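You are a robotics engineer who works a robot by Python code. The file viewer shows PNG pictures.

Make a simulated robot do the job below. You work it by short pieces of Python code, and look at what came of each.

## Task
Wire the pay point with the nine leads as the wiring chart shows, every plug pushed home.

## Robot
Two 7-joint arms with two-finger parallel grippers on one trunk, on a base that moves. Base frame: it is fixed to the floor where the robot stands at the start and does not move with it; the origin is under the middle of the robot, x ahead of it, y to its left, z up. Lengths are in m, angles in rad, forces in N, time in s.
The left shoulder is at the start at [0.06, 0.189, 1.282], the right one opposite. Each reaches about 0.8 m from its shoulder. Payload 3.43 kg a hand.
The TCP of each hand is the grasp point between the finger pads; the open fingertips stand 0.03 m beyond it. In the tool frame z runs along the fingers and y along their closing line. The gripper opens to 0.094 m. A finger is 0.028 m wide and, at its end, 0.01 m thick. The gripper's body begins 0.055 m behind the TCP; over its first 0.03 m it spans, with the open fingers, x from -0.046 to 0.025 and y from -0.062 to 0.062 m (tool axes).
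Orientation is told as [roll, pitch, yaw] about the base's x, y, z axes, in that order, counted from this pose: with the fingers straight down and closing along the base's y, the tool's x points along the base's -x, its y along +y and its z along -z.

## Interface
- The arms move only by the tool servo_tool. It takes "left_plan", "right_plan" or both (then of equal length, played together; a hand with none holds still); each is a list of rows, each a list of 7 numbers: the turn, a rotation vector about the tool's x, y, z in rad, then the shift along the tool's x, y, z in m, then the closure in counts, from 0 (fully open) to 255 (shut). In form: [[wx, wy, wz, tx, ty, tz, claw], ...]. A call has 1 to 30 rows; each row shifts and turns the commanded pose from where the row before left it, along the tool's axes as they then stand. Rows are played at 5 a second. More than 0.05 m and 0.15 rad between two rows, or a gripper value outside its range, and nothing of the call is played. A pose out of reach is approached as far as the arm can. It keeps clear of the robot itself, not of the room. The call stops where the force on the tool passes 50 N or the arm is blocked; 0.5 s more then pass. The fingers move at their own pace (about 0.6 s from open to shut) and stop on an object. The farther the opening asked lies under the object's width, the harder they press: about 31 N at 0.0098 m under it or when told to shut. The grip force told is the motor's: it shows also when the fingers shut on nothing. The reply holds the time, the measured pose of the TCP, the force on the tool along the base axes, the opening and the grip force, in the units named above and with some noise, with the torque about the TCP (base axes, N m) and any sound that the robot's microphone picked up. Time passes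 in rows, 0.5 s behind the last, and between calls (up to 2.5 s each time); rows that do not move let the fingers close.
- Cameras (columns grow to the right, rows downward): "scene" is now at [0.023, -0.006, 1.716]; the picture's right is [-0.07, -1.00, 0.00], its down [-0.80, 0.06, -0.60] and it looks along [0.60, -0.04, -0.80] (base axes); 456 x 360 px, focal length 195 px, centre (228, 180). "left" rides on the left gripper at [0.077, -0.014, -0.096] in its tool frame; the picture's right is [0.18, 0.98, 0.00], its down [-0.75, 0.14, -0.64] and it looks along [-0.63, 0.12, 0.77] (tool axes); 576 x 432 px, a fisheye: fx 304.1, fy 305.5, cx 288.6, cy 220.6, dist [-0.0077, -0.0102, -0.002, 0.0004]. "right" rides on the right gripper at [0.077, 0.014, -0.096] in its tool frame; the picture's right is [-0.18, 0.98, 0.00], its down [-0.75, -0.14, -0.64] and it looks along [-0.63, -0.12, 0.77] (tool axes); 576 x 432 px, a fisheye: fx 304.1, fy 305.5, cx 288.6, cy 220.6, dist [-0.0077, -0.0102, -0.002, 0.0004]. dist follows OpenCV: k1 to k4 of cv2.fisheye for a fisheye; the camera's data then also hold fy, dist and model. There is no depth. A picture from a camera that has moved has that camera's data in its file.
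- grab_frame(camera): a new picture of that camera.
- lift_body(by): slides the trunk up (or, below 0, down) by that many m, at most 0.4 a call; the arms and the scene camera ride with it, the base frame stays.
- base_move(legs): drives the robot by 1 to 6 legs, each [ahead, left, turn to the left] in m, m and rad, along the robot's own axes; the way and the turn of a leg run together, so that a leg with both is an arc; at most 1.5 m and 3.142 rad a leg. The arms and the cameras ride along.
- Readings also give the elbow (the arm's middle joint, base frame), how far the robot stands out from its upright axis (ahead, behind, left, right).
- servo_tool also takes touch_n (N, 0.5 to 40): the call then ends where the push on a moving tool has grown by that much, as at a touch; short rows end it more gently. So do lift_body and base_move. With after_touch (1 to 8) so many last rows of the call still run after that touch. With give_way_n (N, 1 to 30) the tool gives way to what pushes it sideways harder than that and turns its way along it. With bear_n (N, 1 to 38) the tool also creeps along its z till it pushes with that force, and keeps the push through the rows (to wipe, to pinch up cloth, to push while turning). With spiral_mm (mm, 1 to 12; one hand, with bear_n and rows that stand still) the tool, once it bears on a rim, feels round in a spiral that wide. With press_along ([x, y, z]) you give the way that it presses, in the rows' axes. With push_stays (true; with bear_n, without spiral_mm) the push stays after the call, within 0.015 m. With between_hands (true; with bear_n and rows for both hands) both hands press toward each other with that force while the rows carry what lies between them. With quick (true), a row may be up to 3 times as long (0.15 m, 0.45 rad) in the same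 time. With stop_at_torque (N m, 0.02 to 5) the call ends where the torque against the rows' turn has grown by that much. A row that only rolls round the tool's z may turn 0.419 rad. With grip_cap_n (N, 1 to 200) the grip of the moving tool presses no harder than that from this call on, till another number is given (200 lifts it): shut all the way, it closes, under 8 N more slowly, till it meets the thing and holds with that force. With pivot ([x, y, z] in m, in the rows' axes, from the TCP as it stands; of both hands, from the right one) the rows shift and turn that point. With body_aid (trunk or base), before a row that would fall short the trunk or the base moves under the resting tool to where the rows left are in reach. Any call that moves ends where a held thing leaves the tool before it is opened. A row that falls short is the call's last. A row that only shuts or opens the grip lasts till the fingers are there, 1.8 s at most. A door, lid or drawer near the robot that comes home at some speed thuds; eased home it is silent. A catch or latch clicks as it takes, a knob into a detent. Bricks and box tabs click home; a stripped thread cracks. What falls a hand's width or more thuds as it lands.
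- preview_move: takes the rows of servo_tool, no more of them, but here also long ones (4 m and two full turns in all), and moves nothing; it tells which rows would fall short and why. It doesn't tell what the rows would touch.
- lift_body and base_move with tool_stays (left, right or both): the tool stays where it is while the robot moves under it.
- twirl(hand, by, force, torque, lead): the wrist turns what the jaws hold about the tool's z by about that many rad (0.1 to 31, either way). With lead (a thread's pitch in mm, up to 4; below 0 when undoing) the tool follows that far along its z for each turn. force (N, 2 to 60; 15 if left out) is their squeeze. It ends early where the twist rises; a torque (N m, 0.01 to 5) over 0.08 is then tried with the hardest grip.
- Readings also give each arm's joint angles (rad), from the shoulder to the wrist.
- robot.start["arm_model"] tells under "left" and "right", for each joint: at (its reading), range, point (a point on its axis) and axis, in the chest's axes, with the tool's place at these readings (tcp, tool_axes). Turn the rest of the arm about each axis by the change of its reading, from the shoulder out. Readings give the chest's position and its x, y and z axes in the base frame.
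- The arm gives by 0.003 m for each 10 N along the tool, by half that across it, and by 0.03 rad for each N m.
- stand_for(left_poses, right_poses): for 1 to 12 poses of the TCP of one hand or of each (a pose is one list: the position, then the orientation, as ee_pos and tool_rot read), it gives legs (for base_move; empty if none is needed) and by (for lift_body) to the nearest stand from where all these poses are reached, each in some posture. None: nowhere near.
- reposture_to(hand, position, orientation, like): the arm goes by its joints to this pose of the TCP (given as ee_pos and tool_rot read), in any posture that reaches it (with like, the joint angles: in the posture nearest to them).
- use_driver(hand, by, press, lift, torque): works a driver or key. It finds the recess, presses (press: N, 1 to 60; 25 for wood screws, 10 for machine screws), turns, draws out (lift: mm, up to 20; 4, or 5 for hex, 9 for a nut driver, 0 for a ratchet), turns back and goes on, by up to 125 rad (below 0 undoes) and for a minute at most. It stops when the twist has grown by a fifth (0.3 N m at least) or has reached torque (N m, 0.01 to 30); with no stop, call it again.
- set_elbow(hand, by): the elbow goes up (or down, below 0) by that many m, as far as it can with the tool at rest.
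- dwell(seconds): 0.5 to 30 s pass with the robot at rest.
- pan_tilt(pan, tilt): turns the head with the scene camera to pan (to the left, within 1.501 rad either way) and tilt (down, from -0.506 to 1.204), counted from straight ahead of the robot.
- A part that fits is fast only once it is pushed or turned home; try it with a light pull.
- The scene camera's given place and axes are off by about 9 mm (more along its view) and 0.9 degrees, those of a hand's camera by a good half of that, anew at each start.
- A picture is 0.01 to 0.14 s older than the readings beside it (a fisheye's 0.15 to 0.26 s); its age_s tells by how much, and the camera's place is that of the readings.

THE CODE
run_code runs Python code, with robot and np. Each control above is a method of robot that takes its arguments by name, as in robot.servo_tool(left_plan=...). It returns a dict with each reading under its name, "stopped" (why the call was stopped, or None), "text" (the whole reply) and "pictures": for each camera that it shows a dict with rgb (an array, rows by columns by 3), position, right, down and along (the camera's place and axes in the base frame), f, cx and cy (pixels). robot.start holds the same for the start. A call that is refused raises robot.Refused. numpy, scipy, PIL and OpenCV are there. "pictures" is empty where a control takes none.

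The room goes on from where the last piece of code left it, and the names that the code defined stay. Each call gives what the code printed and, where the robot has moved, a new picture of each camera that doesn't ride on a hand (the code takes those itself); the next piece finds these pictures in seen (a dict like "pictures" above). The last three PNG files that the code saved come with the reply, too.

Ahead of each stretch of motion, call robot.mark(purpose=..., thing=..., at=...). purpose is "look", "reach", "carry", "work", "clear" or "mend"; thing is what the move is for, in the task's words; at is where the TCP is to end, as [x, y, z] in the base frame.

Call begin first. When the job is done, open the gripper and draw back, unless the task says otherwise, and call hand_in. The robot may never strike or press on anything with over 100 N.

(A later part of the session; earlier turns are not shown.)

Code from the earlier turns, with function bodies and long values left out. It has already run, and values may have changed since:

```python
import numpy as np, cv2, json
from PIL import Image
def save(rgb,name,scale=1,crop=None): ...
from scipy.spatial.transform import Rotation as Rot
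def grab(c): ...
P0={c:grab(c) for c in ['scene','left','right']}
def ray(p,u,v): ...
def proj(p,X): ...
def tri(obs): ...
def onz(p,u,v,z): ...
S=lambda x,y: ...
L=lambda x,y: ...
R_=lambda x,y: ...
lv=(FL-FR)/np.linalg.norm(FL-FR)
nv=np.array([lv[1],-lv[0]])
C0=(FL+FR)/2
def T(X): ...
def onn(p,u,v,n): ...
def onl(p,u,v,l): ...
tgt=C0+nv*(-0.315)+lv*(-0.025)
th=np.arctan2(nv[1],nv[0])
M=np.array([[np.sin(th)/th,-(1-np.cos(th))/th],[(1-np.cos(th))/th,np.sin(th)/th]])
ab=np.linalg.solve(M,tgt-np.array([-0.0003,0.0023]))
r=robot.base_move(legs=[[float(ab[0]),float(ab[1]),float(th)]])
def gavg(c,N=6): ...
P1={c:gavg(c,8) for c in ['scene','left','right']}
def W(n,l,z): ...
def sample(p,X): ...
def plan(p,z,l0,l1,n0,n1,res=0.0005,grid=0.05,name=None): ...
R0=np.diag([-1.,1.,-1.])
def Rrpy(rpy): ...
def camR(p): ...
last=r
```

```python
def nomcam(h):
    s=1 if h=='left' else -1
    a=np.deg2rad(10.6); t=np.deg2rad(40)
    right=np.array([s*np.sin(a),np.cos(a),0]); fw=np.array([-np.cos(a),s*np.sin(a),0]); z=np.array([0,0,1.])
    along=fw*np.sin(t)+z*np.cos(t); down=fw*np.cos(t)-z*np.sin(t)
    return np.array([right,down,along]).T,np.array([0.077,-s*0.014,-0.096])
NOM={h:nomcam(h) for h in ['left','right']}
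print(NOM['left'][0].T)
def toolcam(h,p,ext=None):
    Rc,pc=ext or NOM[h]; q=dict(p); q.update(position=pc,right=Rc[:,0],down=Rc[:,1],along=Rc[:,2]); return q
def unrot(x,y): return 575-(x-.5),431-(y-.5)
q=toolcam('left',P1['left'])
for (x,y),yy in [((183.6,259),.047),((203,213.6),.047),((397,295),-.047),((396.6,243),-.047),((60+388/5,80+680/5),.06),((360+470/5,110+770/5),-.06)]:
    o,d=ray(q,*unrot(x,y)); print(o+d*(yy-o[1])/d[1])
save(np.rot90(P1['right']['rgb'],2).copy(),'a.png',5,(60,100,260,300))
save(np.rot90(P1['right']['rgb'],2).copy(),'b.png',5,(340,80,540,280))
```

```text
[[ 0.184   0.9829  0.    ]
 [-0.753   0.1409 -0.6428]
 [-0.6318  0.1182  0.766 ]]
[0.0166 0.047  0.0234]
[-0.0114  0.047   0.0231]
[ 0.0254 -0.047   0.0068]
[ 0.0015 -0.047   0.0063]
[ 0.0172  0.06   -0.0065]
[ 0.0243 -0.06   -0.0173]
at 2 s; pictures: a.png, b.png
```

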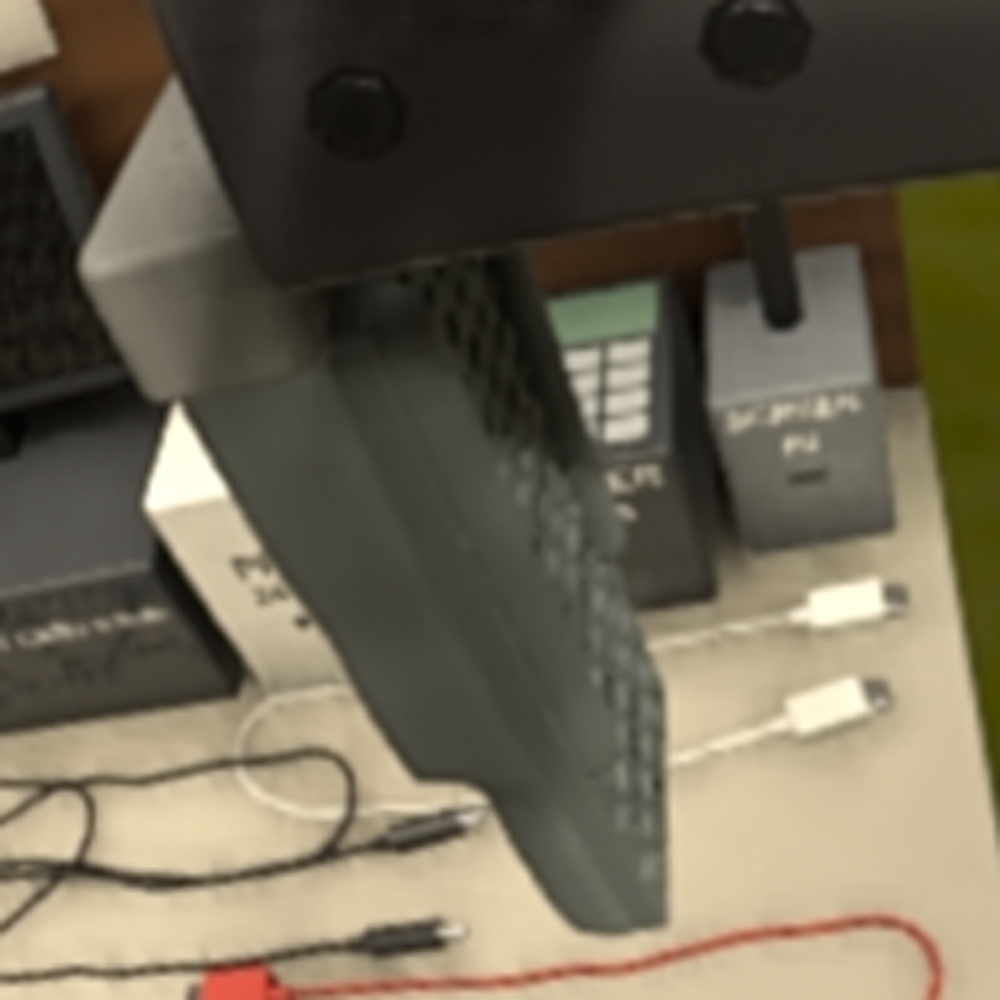

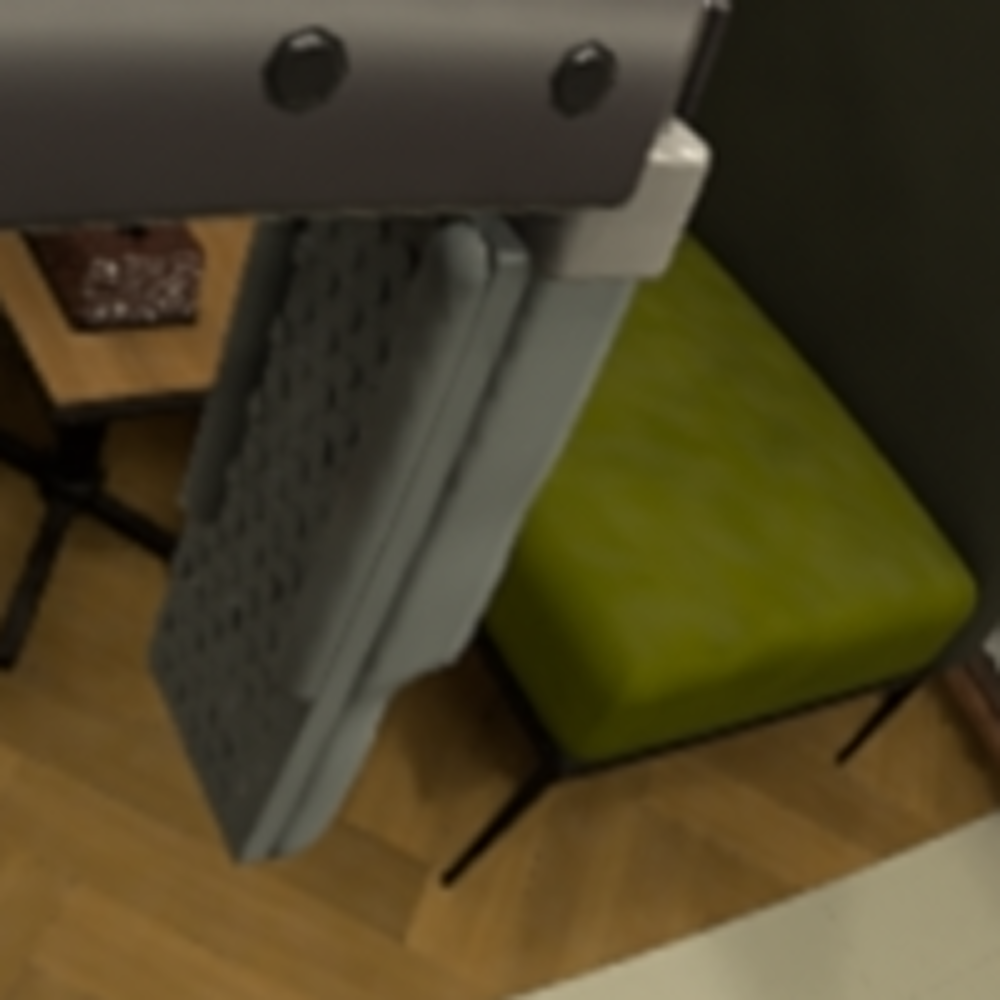

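```python
from scipy.interpolate import CubicSpline, PchipInterpolator
from scipy.spatial.transform import Slerp
N3=np.array([nv[0],nv[1],0]);L3=np.array([lv[0],lv[1],0]);Z3=np.array([0,0,1.])
RT=np.array([N3,L3,Z3]).T      # table axes -> base
def Rtool(psi,th,phi=0):
    # degrees: heading of the plug in table frame, forward tilt, roll about plug axis
    return RT@Rot.from_euler('z',psi,degrees=True).as_matrix()@Rot.from_euler('x',phi,degrees=True).as_matrix()@Rot.from_euler('y',-th,degrees=True).as_matrix()@R0
def angs(R):
    a=Rot.from_matrix(RT.T@R@R0).as_euler('ZXY',degrees=True); return np.array([a[0],-a[2],a[1]])
def cnt(gap): return float(np.clip(255*(1-gap/0.094),0,255))
LOG=[]; PICS={}
def toolpose(h,p):
    Rc,pc=NOM[h]; R=camR(p)@Rc.T; return np.array(p['position'])-R@pc,R
def now(h): return toolpose(h,grab(h))
GRIP={'left':0.,'right':0.}
def path(p0,Ra,wps,v=0.04,w=0.14,nmin=2,ease=True):
    # wps: list of (pos base, (psi,th,phi)); returns dense param function
    P=np.array([p0]+[q[0] for q in wps]); A=np.array([angs(Ra)]+[np.array(list(q[1])+[0]*(3-len(q[1])),float) for q in wps])
    d=np.maximum(np.linalg.norm(np.diff(P,axis=0),axis=1)/v,np.deg2rad(np.linalg.norm(np.diff(A,axis=0),axis=1))/w)+1e-4
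    s=np.r_[0,np.cumsum(d)]
    fp=PchipInterpolator(s,P); fa=PchipInterpolator(s,A)
    ss=np.linspace(0,s[-1],400); Pp=fp(ss);Aa=fa(ss)
    c=np.r_[0,np.cumsum(np.maximum(np.linalg.norm(np.diff(Pp,axis=0),axis=1)/v,np.deg2rad(np.linalg.norm(np.diff(Aa,axis=0),axis=1))/w)+1e-9)]
    def poses(n):
        if ease and n>=4:
            wt=np.ones(n); wt[0]=wt[-1]=0.45
            if n>=7: wt[1]=wt[-2]=0.85
        else: wt=np.ones(n)
        u=np.interp(np.cumsum(wt)/wt.sum()*c[-1],c,ss)
        return [(fp(x),Rtool(*fa(x))) for x in u]
    n=max(nmin,int(np.ceil(c[-1]+(1.4 if ease and c[-1]>2 else 0))))
    return n,poses
def torows(p,R,poses,g):
    rows=[]
    for (q,Q),gg in zip(poses,g):
        rows.append([float(x) for x in np.r_[Rot.from_matrix(R.T@Q).as_rotvec(),R.T@(q-p),gg]]); p,R=q,Q
    return rows
def show(r,hs=('left','right')):
    for h in hs:
        if h+'_ee_pos' in r:
            print(h,'pos',T(r[h+'_ee_pos']),'ang',angs(Rrpy(r[h+'_tool_rot'])).round(1),'F',(RT.T@np.array(r[h+'_ft_force'])).round(1),'gap',r[h+'_finger_gap'],'grip',r[h+'_grasp_force'],'q',r[h+'_joint angles'])
    known=('clock','left_','right_','trunk travel','robot x','stands out','chest','head pan')
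    ex=[l for l in r['text'].split('\n') if not l.startswith(known)]
    print('t',r.get('clock'),'stopped',r['stopped'],ex)
def mkplans(spec,v=0.04,w=0.14,nmin=2,ease=True,start=None):
    st={h:(start[h] if start else now(h)) for h in spec}
    pl={h:path(*st[h],spec[h][0],v,w,nmin,ease) for h in spec}
    n=max(x[0] for x in pl.values()); out={}
    for h in spec:
        g=spec[h][1]
        if g is None: g=GRIP[h]
        gs=g(n) if callable(g) else [g]*n
        out[h+'_plan']=torows(*st[h],pl[h][1](n),gs)
    return out
def run(plans,quiet=False,**kw):
    r=robot.servo_tool(**plans,**kw)
    for k in plans: GRIP[k[:-5]]=plans[k][-1][6]
    LOG.append({k:v for k,v in r.items() if k!='pictures'})
    if not quiet: show(r,[k[:-5] for k in plans])
    return r
def go(spec,v=0.04,w=0.14,nmin=2,ease=True,prev=False,**kw):
    pl=mkplans(spec,v,w,nmin,ease)
    pv=robot.preview_move(**pl)['text']
    if prev or 'every row is in reach' not in pv:
        print('PREVIEW',len(list(pl.values())[0]),pv); return None
    r=run(pl,**kw)
    for h in spec:
        p,R=now(h); e=spec[h][0][-1]
        print('  err',h,(RT.T@(p-e[0])*1000).round(2),(angs(R)-np.array(list(e[1])+[0]*(3-len(e[1])))).round(2))
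    return r
def mark(purpose,thing,X): robot.mark(purpose=purpose,thing=thing,at=[round(float(x),4) for x in X])
def snap(h,name,N=5):
    p=gavg(h,N); PICS[name]=p; return p
def view(p,name,scale=2,crop=None,gain=1):
    im=np.rot90(p['rgb'],2).copy()
    if gain!=1: im=(255*(im/255.)**(1/gain)).astype(np.uint8)
    save(im,name,scale,crop)
for h in ['left','right']:
    p,R=now(h); print(T(p),angs(R))
PICS['L0']=P0['left'];PICS['L1']=P1['left'];PICS['R0']=P0['right'];PICS['R1']=P1['right']
for k in PICS: PICS[k]['cam']='left' if k[0]=='L' else 'right'
go({'left':([(W(0.10,0.33,0.99),(0,15))],cnt(0.094)),'right':([(W(0.08,-0.25,0.99),(0,15))],cnt(0.094))},prev=True)
```

```text
[0.017  0.3877 1.1501] [-0.298  -0.0345  0.1718]
[-0.0099 -0.476   1.1721] [-0.2532  0.0038  0.0817]
PREVIEW 9 every row is in reach
at 2 s; pictures: scene
```

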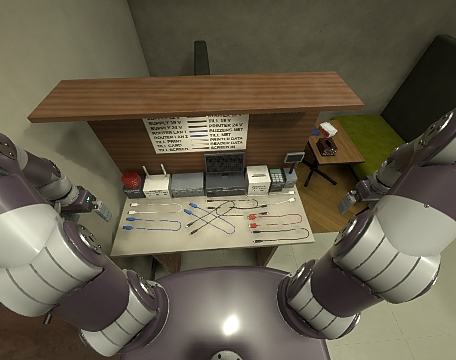

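```python
mark('reach','leads',W(0.12,0.31,0.97))
go({'left':([(W(0.12,0.31,0.97),(0,15))],0.),'right':([(W(0.11,-0.17,0.97),(0,15))],0.)},v=0.035)
a=snap('left','L2',8);b=snap('right','R2',8)
view(a,'a.png',2,gain=1.3);view(b,'b.png',2,gain=1.3)
```

```text
left pos [0.122  0.3123 0.9677] ang [ 0.  14.7 -0.4] F [-0.2 -0.7  1.1] gap 0.094 grip 0.0 q [0.445, 0.506, 0.901, 1.415, 0.93, 0.143, -1.353]
right pos [ 0.1104 -0.1685  0.9697] ang [-0.  15.2  0. ] F [1.4 0.1 0.7] gap 0.094 grip 0.1 q [-0.154, 0.408, 0.958, 1.564, 0.665, -0.065, -0.517]
t 5.7 stopped None ["left joints allow a turn about the tool's z of: [2.269, -5.76]", "right joints allow a turn about the tool's z of: [5.585, -2.967]"]
  err left [ 1.21  2.44 -1.82] [ 0.11 -0.26 -0.29]
  err right [ 0.54  0.45 -0.68] [-0.13  0.06 -0.07]
at 6 s; pictures: scene, a.png, b.png
```

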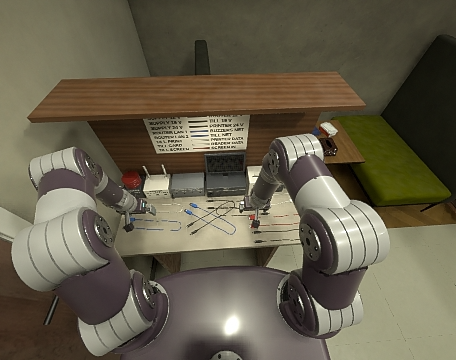

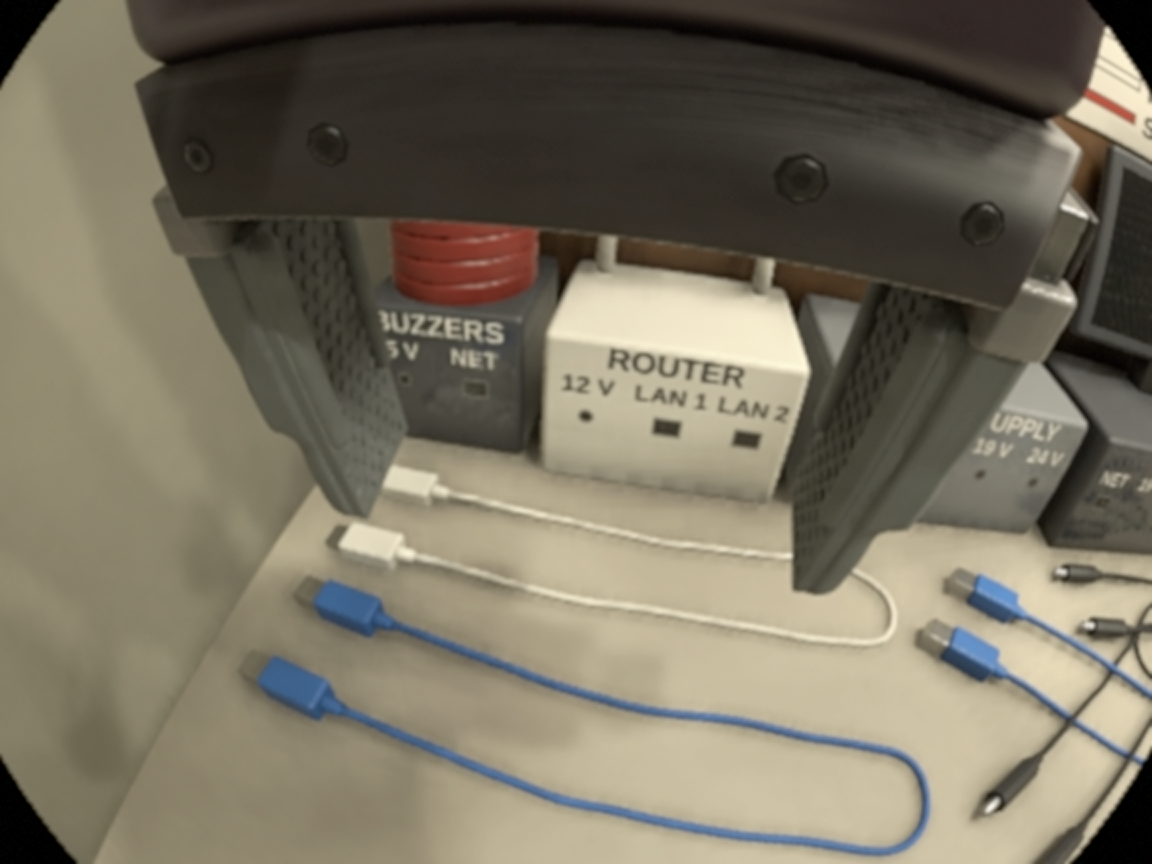

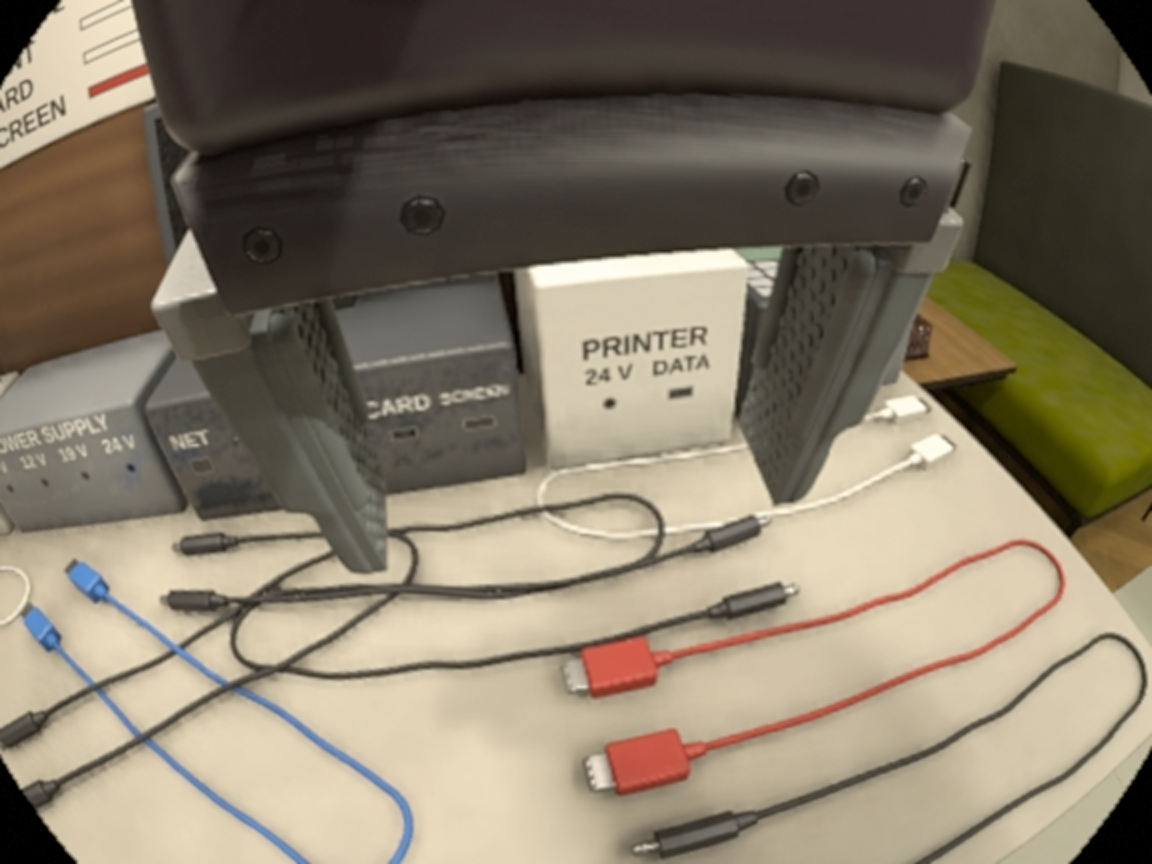

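```python
def gam(im,g): return (255*(im/255.)**(1/g)).astype(np.uint8)
def front(p,n,l0,l1,z0,z1,res=0.00025,grid=0.02,name=None,g=1.0):
    ls=np.arange(l0,l1,-res); zs=np.arange(z1,z0,-res)
    im=gam(sample(p,W(n,ls[None,:],zs[:,None])),g).copy()
    if grid:
        for l in np.arange(np.ceil(l1/grid)*grid,l0,grid):
            x=int(round((l0-l)/res)); cv2.line(im,(x,0),(x,8),(255,255,0),1); cv2.putText(im,'%.3f'%l,(x-18,22),0,0.4,(255,0,255),1)
        for z in np.arange(np.ceil(z0/grid)*grid,z1,grid):
            y=int(round((z1-z)/res)); cv2.line(im,(0,y),(8,y),(255,255,0),1); cv2.putText(im,'%.3f'%z,(10,y+4),0,0.4,(255,0,255),1)
    if name: Image.fromarray(im).save(name)
    return im
ims=[front(PICS[k],0.282,0.48,0.14,0.80,0.93,g=1.3) for k in ['L1','L2']]
Image.fromarray(np.vstack(ims)).save('a.png')
ims=[front(PICS[k],0.275,0.06,-0.32,0.80,0.95,res=0.0003,g=1.3) for k in ['R1','R2']]
Image.fromarray(np.vstack(ims)).save('b.png')
plan(PICS['R2'],0.822,0.16,-0.32,0.0,0.3,res=0.00035,name='c.png');
```

```text
at 6 s; pictures: a.png, b.png, c.png
```

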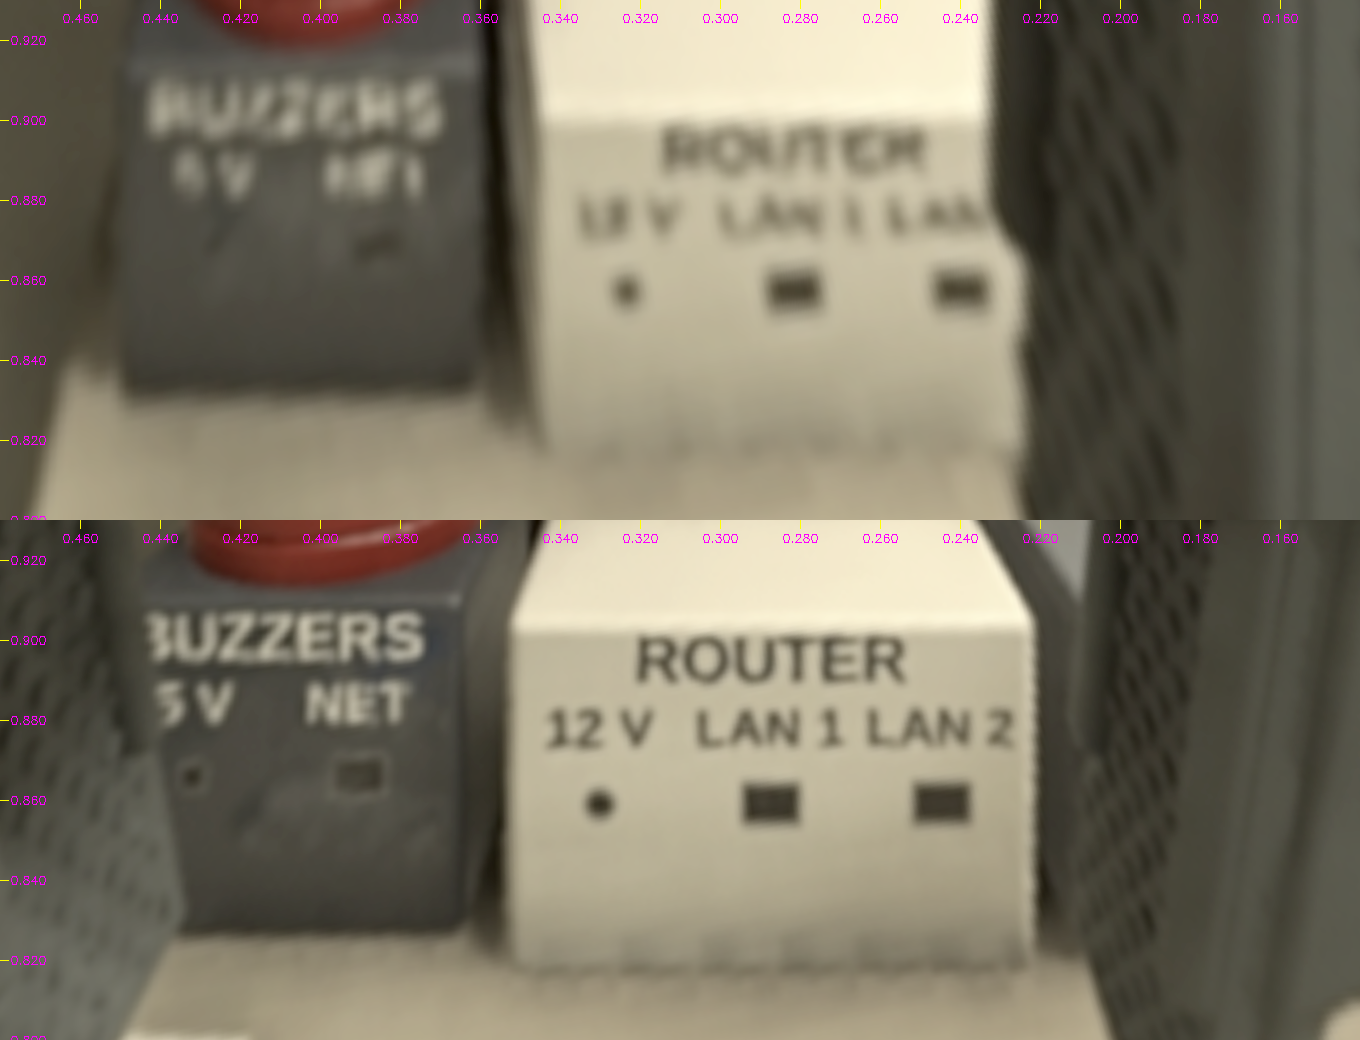

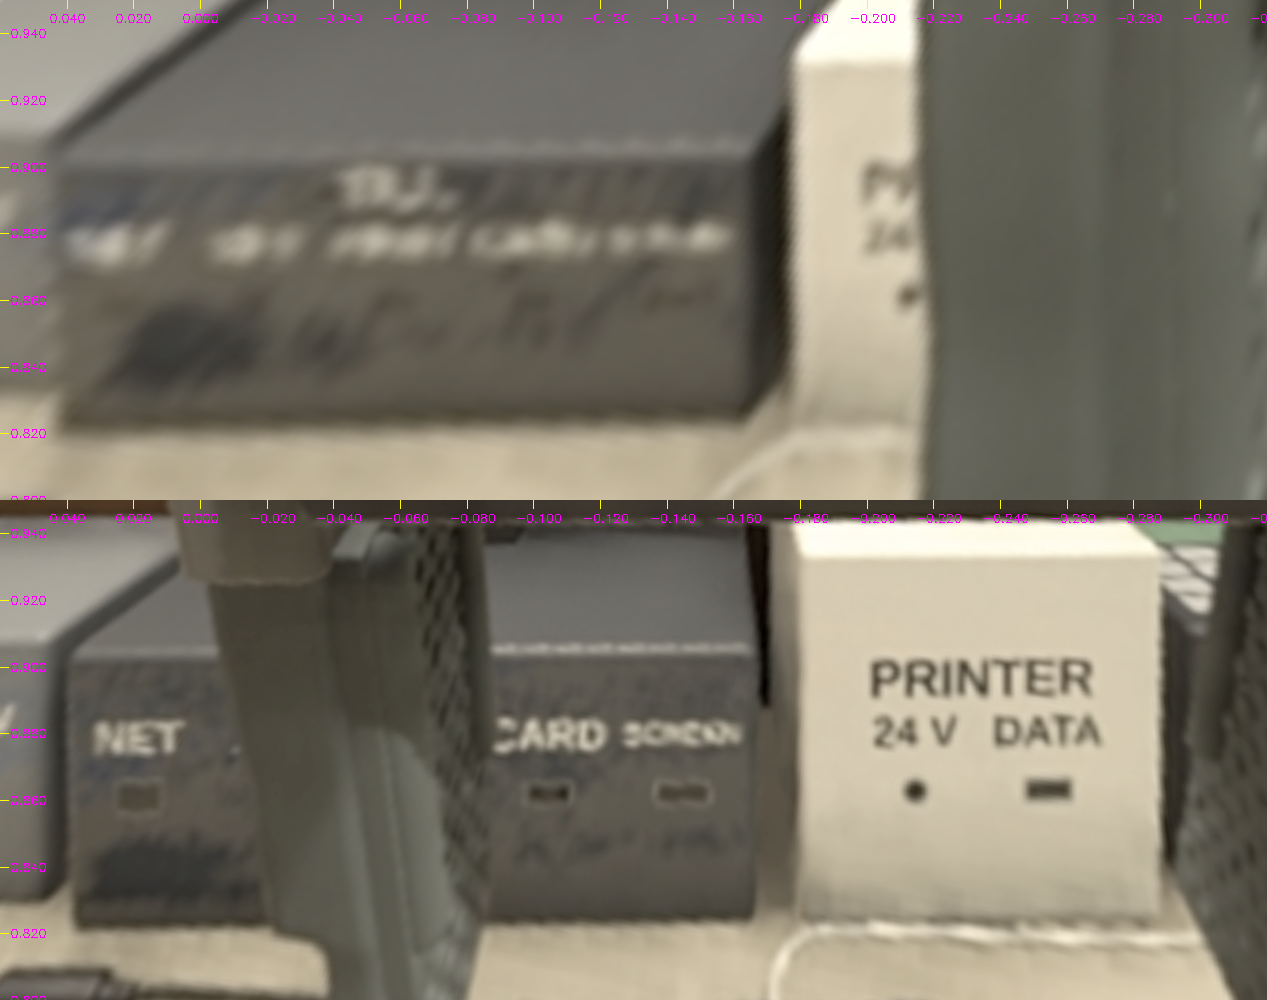

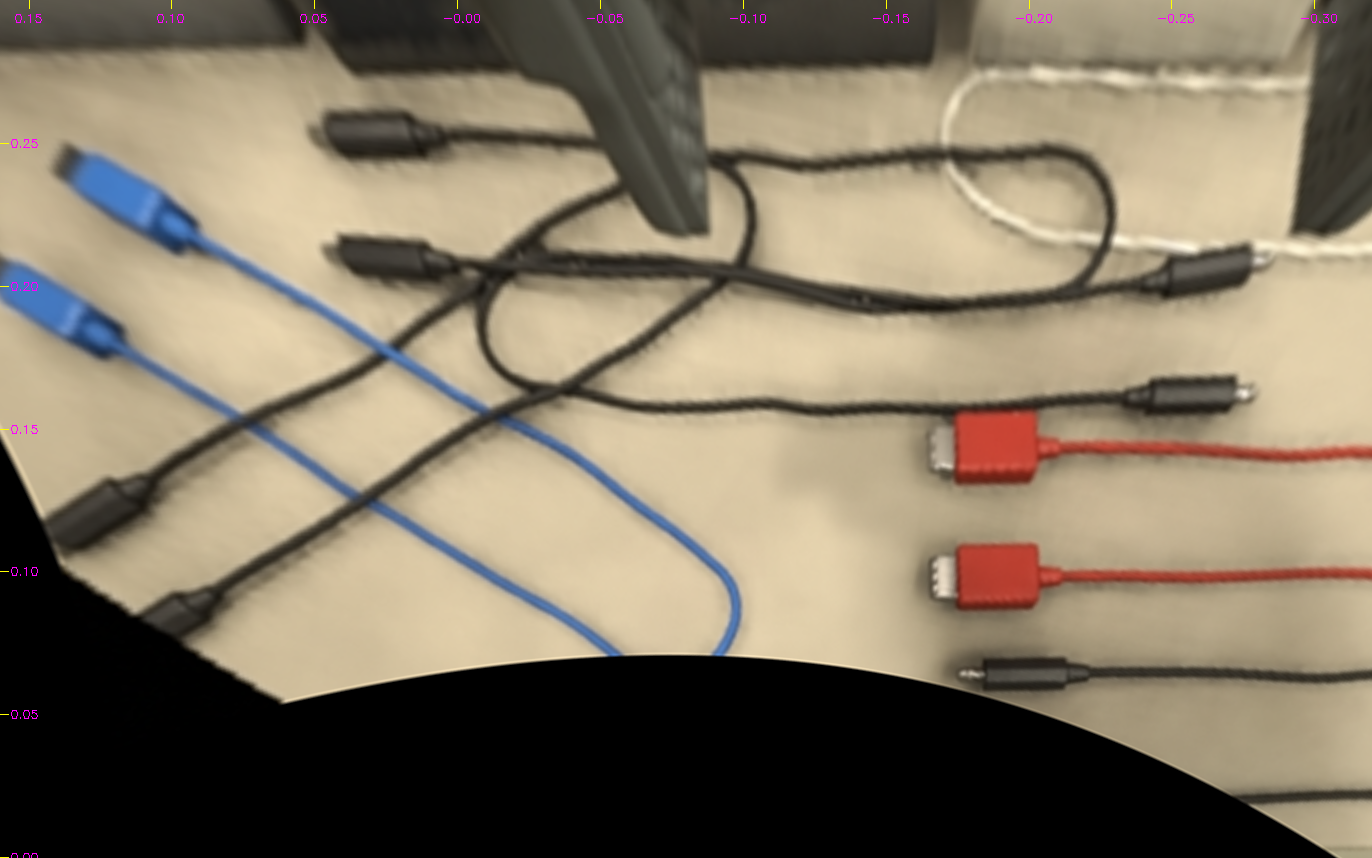

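```python
for a in [(712,1),(800,3),(885,1)]:
    print([onz(*R_(*a),z).round(3) for z in (0.0,0.1,0.25)])
print('right panel',T(onz(P1['right'],*unrot(497/2,786/2),0)),T(onz(*R_(671,111),0)))
print('left panel',T(onz(*L(508,208),0)))
def pose6(X,a):
    R=Rtool(*a); return [float(x) for x in np.r_[X,Rot.from_matrix(R@R0).as_euler('xyz')]]
LP=[pose6(W(0.255,0.432,0.885),(0,18)),pose6(W(0.25,-0.255,0.885),(0,10)),pose6(W(0.2,0.41,0.85),(90,10)),pose6(W(0.2,-0.25,0.85),(-90,10)),pose6(W(0.02,-0.2,0.85),(90,10))]
RP=[pose6(W(0.28,-0.41,0.885),(0,10)),pose6(W(0.25,-0.02,0.885),(0,10)),pose6(W(0.02,-0.2,0.85),(90,10)),pose6(W(0.27,-0.42,0.85),(-90,10))]
print(robot.stand_for(left_poses=LP,right_poses=RP)['text'])
print(robot.stand_for(left_poses=LP[:1]+LP[2:3],right_poses=RP+[pose6(W(0.255,0.115,0.885),(0,10))])['text'])
print(LOG[-1]['stands out'],LOG[-1]['robot x, y, heading'],T(LOG[-1]['chest position']))
save(P0['right']['rgb'],'a.png',4,(280,0,576,120))
```

```text
[array([ 0.228, -0.168,  0.   ]), array([ 0.228, -0.188,  0.1  ]), array([ 0.229, -0.22 ,  0.25 ])]
[array([0.239, 0.015, 0.   ]), array([ 0.238, -0.02 ,  0.1  ]), array([ 0.238, -0.073,  0.25 ])]
[array([0.228, 0.213, 0.   ]), array([0.228, 0.162, 0.1  ]), array([0.229, 0.086, 0.25 ])]
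right panel [ 0.0626 -0.333  -0.    ] [ 0.0601 -0.3313  0.    ]
left panel [0.0455 0.325  0.    ]
legs: [[0.15, -0.075, 0.0], [0.0, 0.0, -0.262]]
by: -0.1
legs: [[0.15, 0.075, 0.0]]
by: -0.1
[0.466, 0.265, 0.405, 0.263] [0.208, 0.1353, -0.375] [-0.3141 -0.0272  1.2819]
at 6 s; pictures: scene, a.png
```

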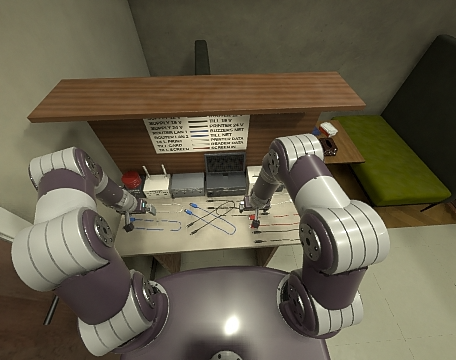

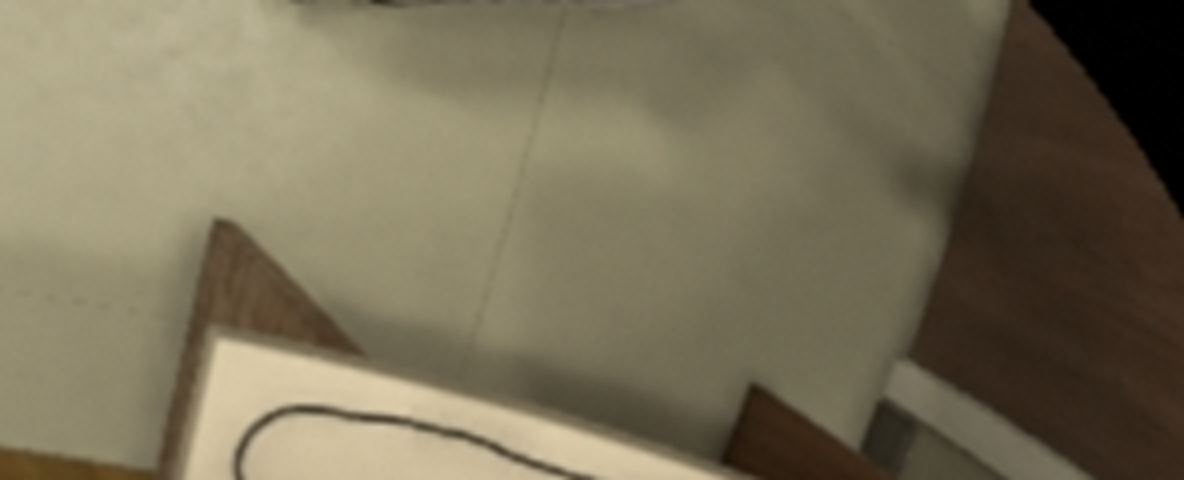

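```python
from scipy.optimize import least_squares
AM=robot.start['arm_model']
def fk(h,q):
    m=AM[h]; R=np.eye(3); t=np.zeros(3); pts=[]
    for i in range(7):
        a=np.array(m['axis'][i]);a=a/np.linalg.norm(a); pt=np.array(m['point'][i]); pts.append(R@pt+t)
        Ri=Rot.from_rotvec(a*(q[i]-m['at'][i])).as_matrix()
        t=t+R@(pt-Ri@pt); R=R@Ri
    return R@np.array(m['tcp'])+t,R@np.array(m['tool_axes']).T,pts
def ik(h,X,a,stand,margin=0.1):
    # X in table coords, stand=(n,l,z)
    p=np.array(X)-np.array(stand); R=RT.T@Rtool(*a)
    rg=np.array(AM[h]['range']); lo=rg[:,0]+margin; hi=rg[:,1]-margin; best=None
    for q0 in ([0.2,0.6,0.8,1.3,0,0.5,-0.2],[0.2,0.6,0.8,1.3,0.3,0.3,1.5],[0.2,0.6,0.8,1.3,-0.3,0.3,-1.5]):
        def f(q):
            pp,RR,_=fk(h,q); return np.r_[pp-p,0.1*Rot.from_matrix(R.T@RR).as_rotvec()]
        s=least_squares(f,q0,bounds=(lo,hi),max_nfev=60)
        if best is None or s.cost<best.cost: best=s
        if s.cost<1e-9: break
    return np.sqrt(2*best.cost)*1000
tests=[('left',(0.268,0.432,0.885),(0,18)),('left',(0.255,-0.255,0.885),(0,10)),('left',(0.2,0.41,0.85),(90,10)),('left',(0.2,-0.25,0.85),(-90,10)),('left',(0.02,-0.2,0.85),(90,10)),
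('right',(0.28,-0.41,0.885),(0,10)),('right',(0.26,0.115,0.885),(0,10)),('right',(0.26,0.075,0.885),(0,10)),('right',(0.02,-0.2,0.85),(90,10)),('right',(0.02,-0.2,0.92),(90,10)),('right',(0.27,-0.42,0.85),(-90,10))]
for st in [(-0.315,-0.027,1.282),(-0.25,-0.09,1.282),(-0.235,-0.075,1.282),(-0.235,-0.075,1.22)]:
    print(st,[round(ik(h,X,a,st),1) for h,X,a in tests])
```

```text
(-0.315, -0.027, 1.282) [np.float64(0.0), np.float64(34.8), np.float64(0.0), np.float64(20.6), np.float64(0.0), np.float64(0.0), np.float64(10.5), np.float64(1.4), np.float64(0.0), np.float64(0.0), np.float64(3.7)]
(-0.25, -0.09, 1.282) [np.float64(0.0), np.float64(0.0), np.float64(0.0), np.float64(0.0), np.float64(2.3), np.float64(0.0), np.float64(6.0), np.float64(11.5), np.float64(0.0), np.float64(0.0), np.float64(0.0)]
(-0.235, -0.075, 1.282) [np.float64(0.0), np.float64(0.0), np.float64(0.0), np.float64(0.0), np.float64(3.8), np.float64(0.0), np.float64(0.0), np.float64(0.0), np.float64(0.0), np.float64(0.0), np.float64(0.0)]
(-0.235, -0.075, 1.22) [np.float64(0.0), np.float64(0.0), np.float64(0.0), np.float64(0.0), np.float64(0.0), np.float64(0.0), np.float64(0.0), np.float64(0.0), np.float64(0.0), np.float64(0.0), np.float64(0.0)]
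at 6 s; pictures: none, as the robot has not moved
```

```python
mark('reach','leads',W(0.19,-0.218,0.97))
r=robot.base_move(legs=[[0.08,-0.048,0.0]]); show(r); LOG.append({k:v for k,v in r.items() if k!='pictures'})
print(T(r['chest position']),r['robot x, y, heading'])
a=snap('left','L3',8);b=snap('right','R3',8)
view(a,'a.png',2,gain=1.3);view(b,'b.png',2,gain=1.3)
```

```text
left pos [0.2005 0.2646 0.9682] ang [-0.  14.8 -0.3] F [-1.1  0.1 -0.6] gap 0.094 grip 0.0 q [0.447, 0.503, 0.906, 1.415, 0.932, 0.143, -1.354]
right pos [ 0.1904 -0.2158  0.9693] ang [-0.1 15.  -0.2] F [ 0.  -0.3 -0.1] gap 0.094 grip 0.0 q [-0.157, 0.421, 0.934, 1.583, 0.672, -0.066, -0.524]
t 7.5 stopped None []
[-0.2352 -0.0752  1.281 ] [0.2697, 0.0612, -0.371]
at 7 s; pictures: scene, a.png, b.png
```

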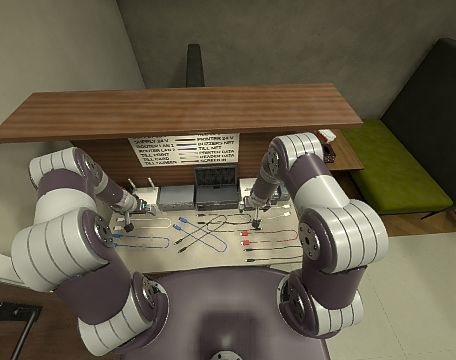

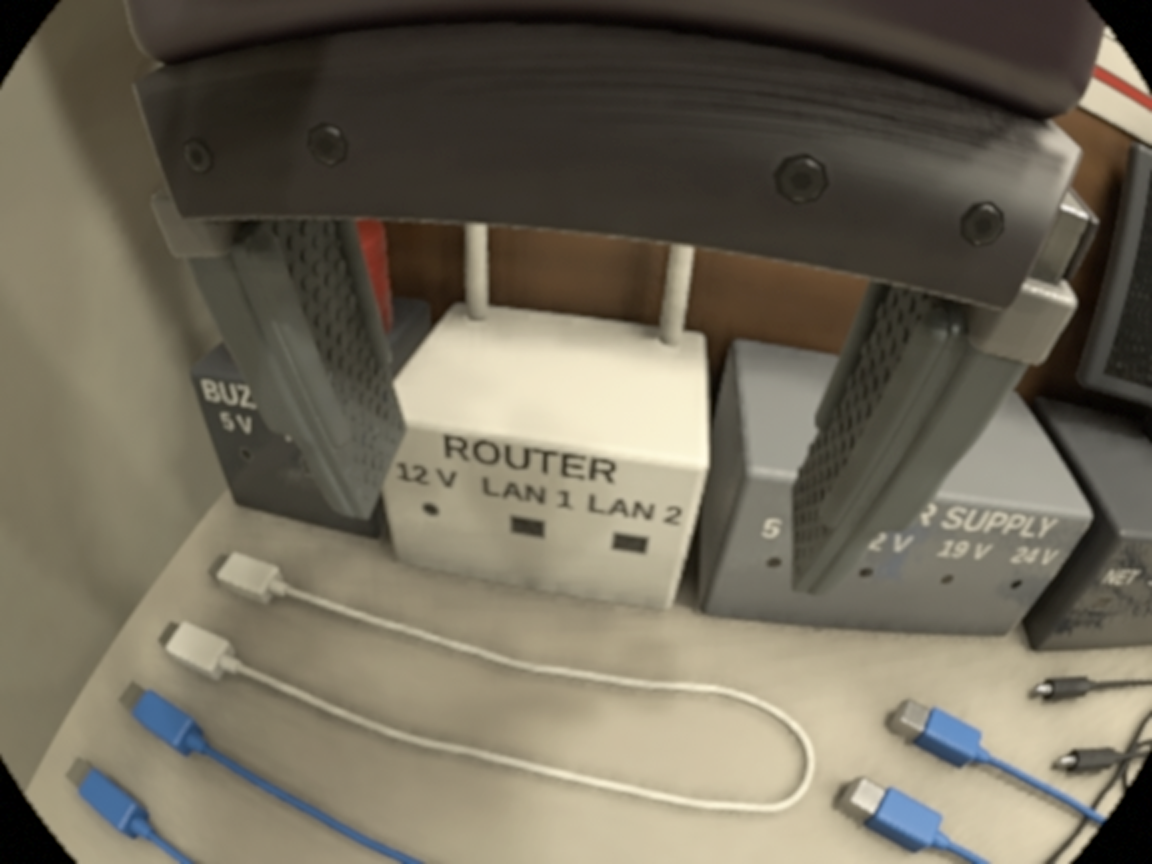

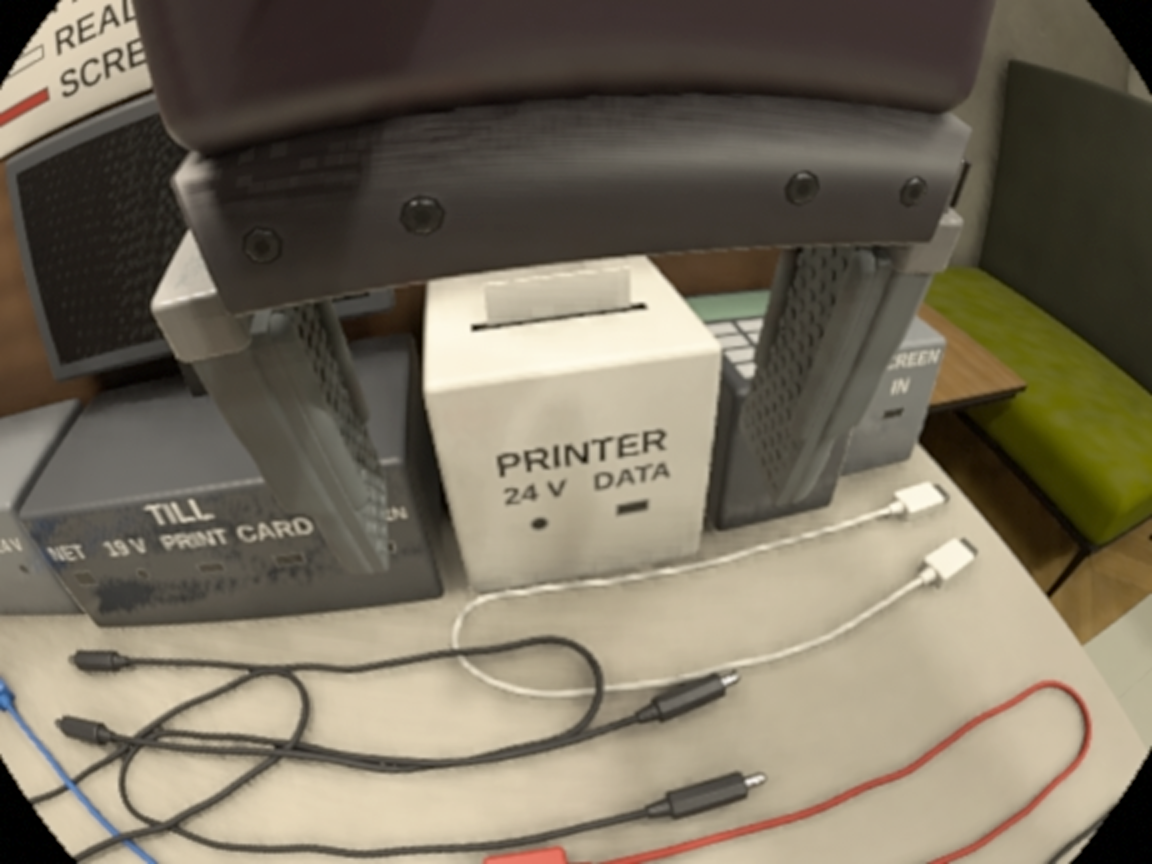

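```python
EXT={h:np.zeros(6) for h in ['left','right']}; DV={}
def extRp(h,e=None):
    e=EXT[h] if e is None else e; Rc,pc=NOM[h]; return Rot.from_rotvec(e[:3]).as_matrix()@Rc,pc+e[3:]
def viewtool(k,dv=None):
    p=PICS[k]
    if 'tp' not in p: p['tp']=toolpose(p['cam'],p)
    t,R=p['tp']; d=DV.get(k,np.zeros(6)) if dv is None else dv
    return t+d[3:],Rot.from_rotvec(d[:3]).as_matrix()@R
def cam(k,e=None,dv=None):
    p=PICS[k]; t,R=viewtool(k,dv); Rc,pc=extRp(p['cam'],e); M=R@Rc
    q=dict(p); q.update(position=t+R@pc,right=M[:,0],down=M[:,1],along=M[:,2]); return q
def tcam(k):
    p=PICS[k]; return toolcam(p['cam'],p,extRp(p['cam']))
def grid3(X,pl,hw,hh,res):
    a=np.arange(-hw,hw+res/2,res); b=np.arange(-hh,hh+res/2,res)
    ea=-L3; eb=-Z3 if pl=='f' else -N3
    return X+a[None,:,None]*ea+b[:,None,None]*eb,ea,eb
def gray(im): return cv2.cvtColor(im,cv2.COLOR_RGB2GRAY).astype(np.float32)
def match(kr,k,X,pl,hw,hh,srch=0.012,res=0.0002):
    pr,p=cam(kr),cam(k)
    G,ea,eb=grid3(X,pl,hw,hh,res); G2,_,_=grid3(X,pl,hw+srch,hh+srch,res)
    uv=proj(p,G)
    if uv[...,0].min()<3 or uv[...,0].max()>572 or uv[...,1].min()<3 or uv[...,1].max()>428: return None
    A=gray(sample(pr,G));B=gray(sample(p,G2))
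    dr=np.linalg.norm(X-pr['position'])/304/res; d=np.linalg.norm(X-p['position'])/304/res
    s=0.9*np.sqrt(abs(d*d-dr*dr))+0.01
    if d>dr: A=cv2.GaussianBlur(A,(0,0),s)
    else: B=cv2.GaussianBlur(B,(0,0),s)
    c=cv2.matchTemplate(B,A,cv2.TM_CCOEFF_NORMED); j,i=np.unravel_index(c.argmax(),c.shape)
    if min(i,j)==0 or i==c.shape[1]-1 or j==c.shape[0]-1: return None
    f=lambda a,b,cc:0.5*(a-cc)/(a-2*b+cc)
    di=i+f(*c[j,i-1:i+2])-(c.shape[1]-1)/2; dj=j+f(*c[j-1:j+2,i])-(c.shape[0]-1)/2
    return proj(p,X+di*res*ea+dj*res*eb),float(c.max())
FE={}  # name-> dict(X,pl,hw,hh,obs{view:uv},ref)
def addfeat(name,k,xy,pl,val,hw=0.008,hh=0.007):
    p=cam(k); u,v=unrot(xy[0]/2,xy[1]/2)
    X=onn(p,u,v,val) if pl=='f' else onz(p,u,v,val)
    FE[name]=dict(X=X,pl=pl,hw=hw,hh=hh,ref=k,obs={k:np.array([u,v])})
def refX(f):
    p=cam(f['ref']); t=T(f['X']); uv=f['obs'][f['ref']]
    return onn(p,*uv,t[0]) if f['pl']=='f' else onz(p,*uv,t[2])
def matchall(ks,names=None,thr=0.85,srch=0.012,verbose=True):
    for nm,f in FE.items():
        if names and nm not in names: continue
        X=refX(f); got=[]
        for k in ks:
            if k==f['ref']: continue
            m=match(f['ref'],k,X,f['pl'],f['hw'],f['hh'],srch)
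            if m and m[1]>thr: f['obs'][k]=m[0]; got.append('%s:%.2f'%(k,m[1]))
            else: f['obs'].pop(k,None)
        if verbose: print(nm,got)
for nm,k,xy,val,hw,hh in [('ROU','L3',(480,452),.282,.014,.007),('TER','L3',(585,466),.282,.014,.007),('r12','L3',(428,490),.282,.012,.016),('rl1','L3',(527,508),.282,.016,.016),('rl2','L3',(632,524),.282,.016,.016),
 ('bZZ','L2',(455,328),.288,.02,.007),('bnet','L2',(474,372),.288,.014,.016),('s19','L3',(960,562),.282,.014,.016),('s24','L3',(1028,568),.282,.014,.016),('sSUP','L3',(998,521),.282,.024,.007),
 ('tnet','R2',(193,448),.275,.014,.012),('tcard','R3',(278,532),.275,.016,.008),('tprint','R3',(195,540),.275,.016,.008),('t19','R3',(125,548),.275,.014,.008),('tTILL','R3',(180,513),.275,.016,.008),('tscr','R2',(476,405),.275,.018,.016),
 ('PRI','R3',(540,459),.275,.016,.007),('NTER','R3',(628,447),.275,.018,.007),('p24','R3',(537,505),.275,.014,.016),('pdata','R3',(632,490),.275,.016,.016),('sin','R3',(898,398),.30,.012,.016)]:
    addfeat(nm,k,xy,'f',val,hw,hh)
for nm,k,xy,val,hw,hh in [('red1','R2',(648,762),.828,.022,.016),('red2','R2',(620,668),.828,.022,.016),('w1loop','L3',(800,765),.822,.02,.028),('k2w2','R3',(585,690),.823,.025,.03),('w2loop','R3',(468,630),.822,.016,.025),('b1loop','L2',(905,800),.822,.02,.028),('kx','R2',(330,680),.822,.02,.02),('redloop','R3',(1068,715),.822,.02,.028)]:
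    addfeat(nm,k,xy,'t',val,hw,hh)
matchall(['L1','L2','L3','R1','R2','R3','R0','L0'],thr=0.82,srch=0.016)
```

```text
ROU ['L2:0.95']
TER ['L1:0.86', 'L2:0.94', 'R0:0.84']
r12 ['L1:0.92', 'L2:0.95']
rl1 ['L1:0.96', 'L2:0.97', 'R0:0.89']
rl2 ['L2:0.96']
bZZ []
bnet ['L1:0.92', 'R0:0.91']
s19 ['L2:0.97', 'L0:0.84']
s24 ['L1:0.95', 'L2:0.95']
sSUP []
tnet ['R1:0.95', 'R3:0.96', 'R0:0.84']
tcard ['L1:0.88', 'R1:0.90', 'R2:0.94', 'L0:0.93']
tprint ['R1:0.94']
t19 ['R1:0.94']
tTILL ['R1:0.85']
tscr ['R1:0.92', 'L0:0.97']
PRI ['R2:0.97']
NTER ['R2:0.95']
p24 ['R2:0.97']
pdata ['R2:0.98']
sin ['R1:0.96', 'R0:0.93']
red1 []
red2 []
w1loop ['L2:0.88']
k2w2 ['R1:0.84', 'R2:0.92']
w2loop ['R2:0.90']
b1loop ['L1:0.97', 'R0:0.93']
kx ['R1:0.97', 'R0:0.96', 'L0:0.97']
redloop ['R1:0.93', 'R2:0.98', 'R0:0.93']
at 7 s; pictures: none, as the robot has not moved
```

```python
def tiles(k,pts,half=14,sc=10,g=1.8):
    im=gam(np.rot90(PICS[k]['rgb'],2).copy(),g); out=[]
    for x,y in pts:
        x=int(round(x));y=int(round(y)); t=cv2.resize(im[y-half:y+half,x-half:x+half],None,fx=sc,fy=sc,interpolation=cv2.INTER_CUBIC)
        c=half*sc; cv2.drawMarker(t,(c,c),(255,0,0),cv2.MARKER_CROSS,10,1); cv2.putText(t,'%d,%d'%(x,y),(3,12),0,0.45,(255,255,0),1); out.append(t)
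    return np.hstack(out)
Image.fromarray(np.vstack([tiles('L3',[(98,78),(163,72),(400,89),(491,111)],16),tiles('R3',[(131,122),(211,107),(401,93),(456,95)],16),
  tiles('L1',[(183,259),(203,213),(397,295),(397,243)],16,g=1.3),tiles('R1',[(193,284),(193,236),(389,252),(370,210)],16,g=1.3)])).save('a.png')
```

```text
at 7 s; pictures: a.png
```

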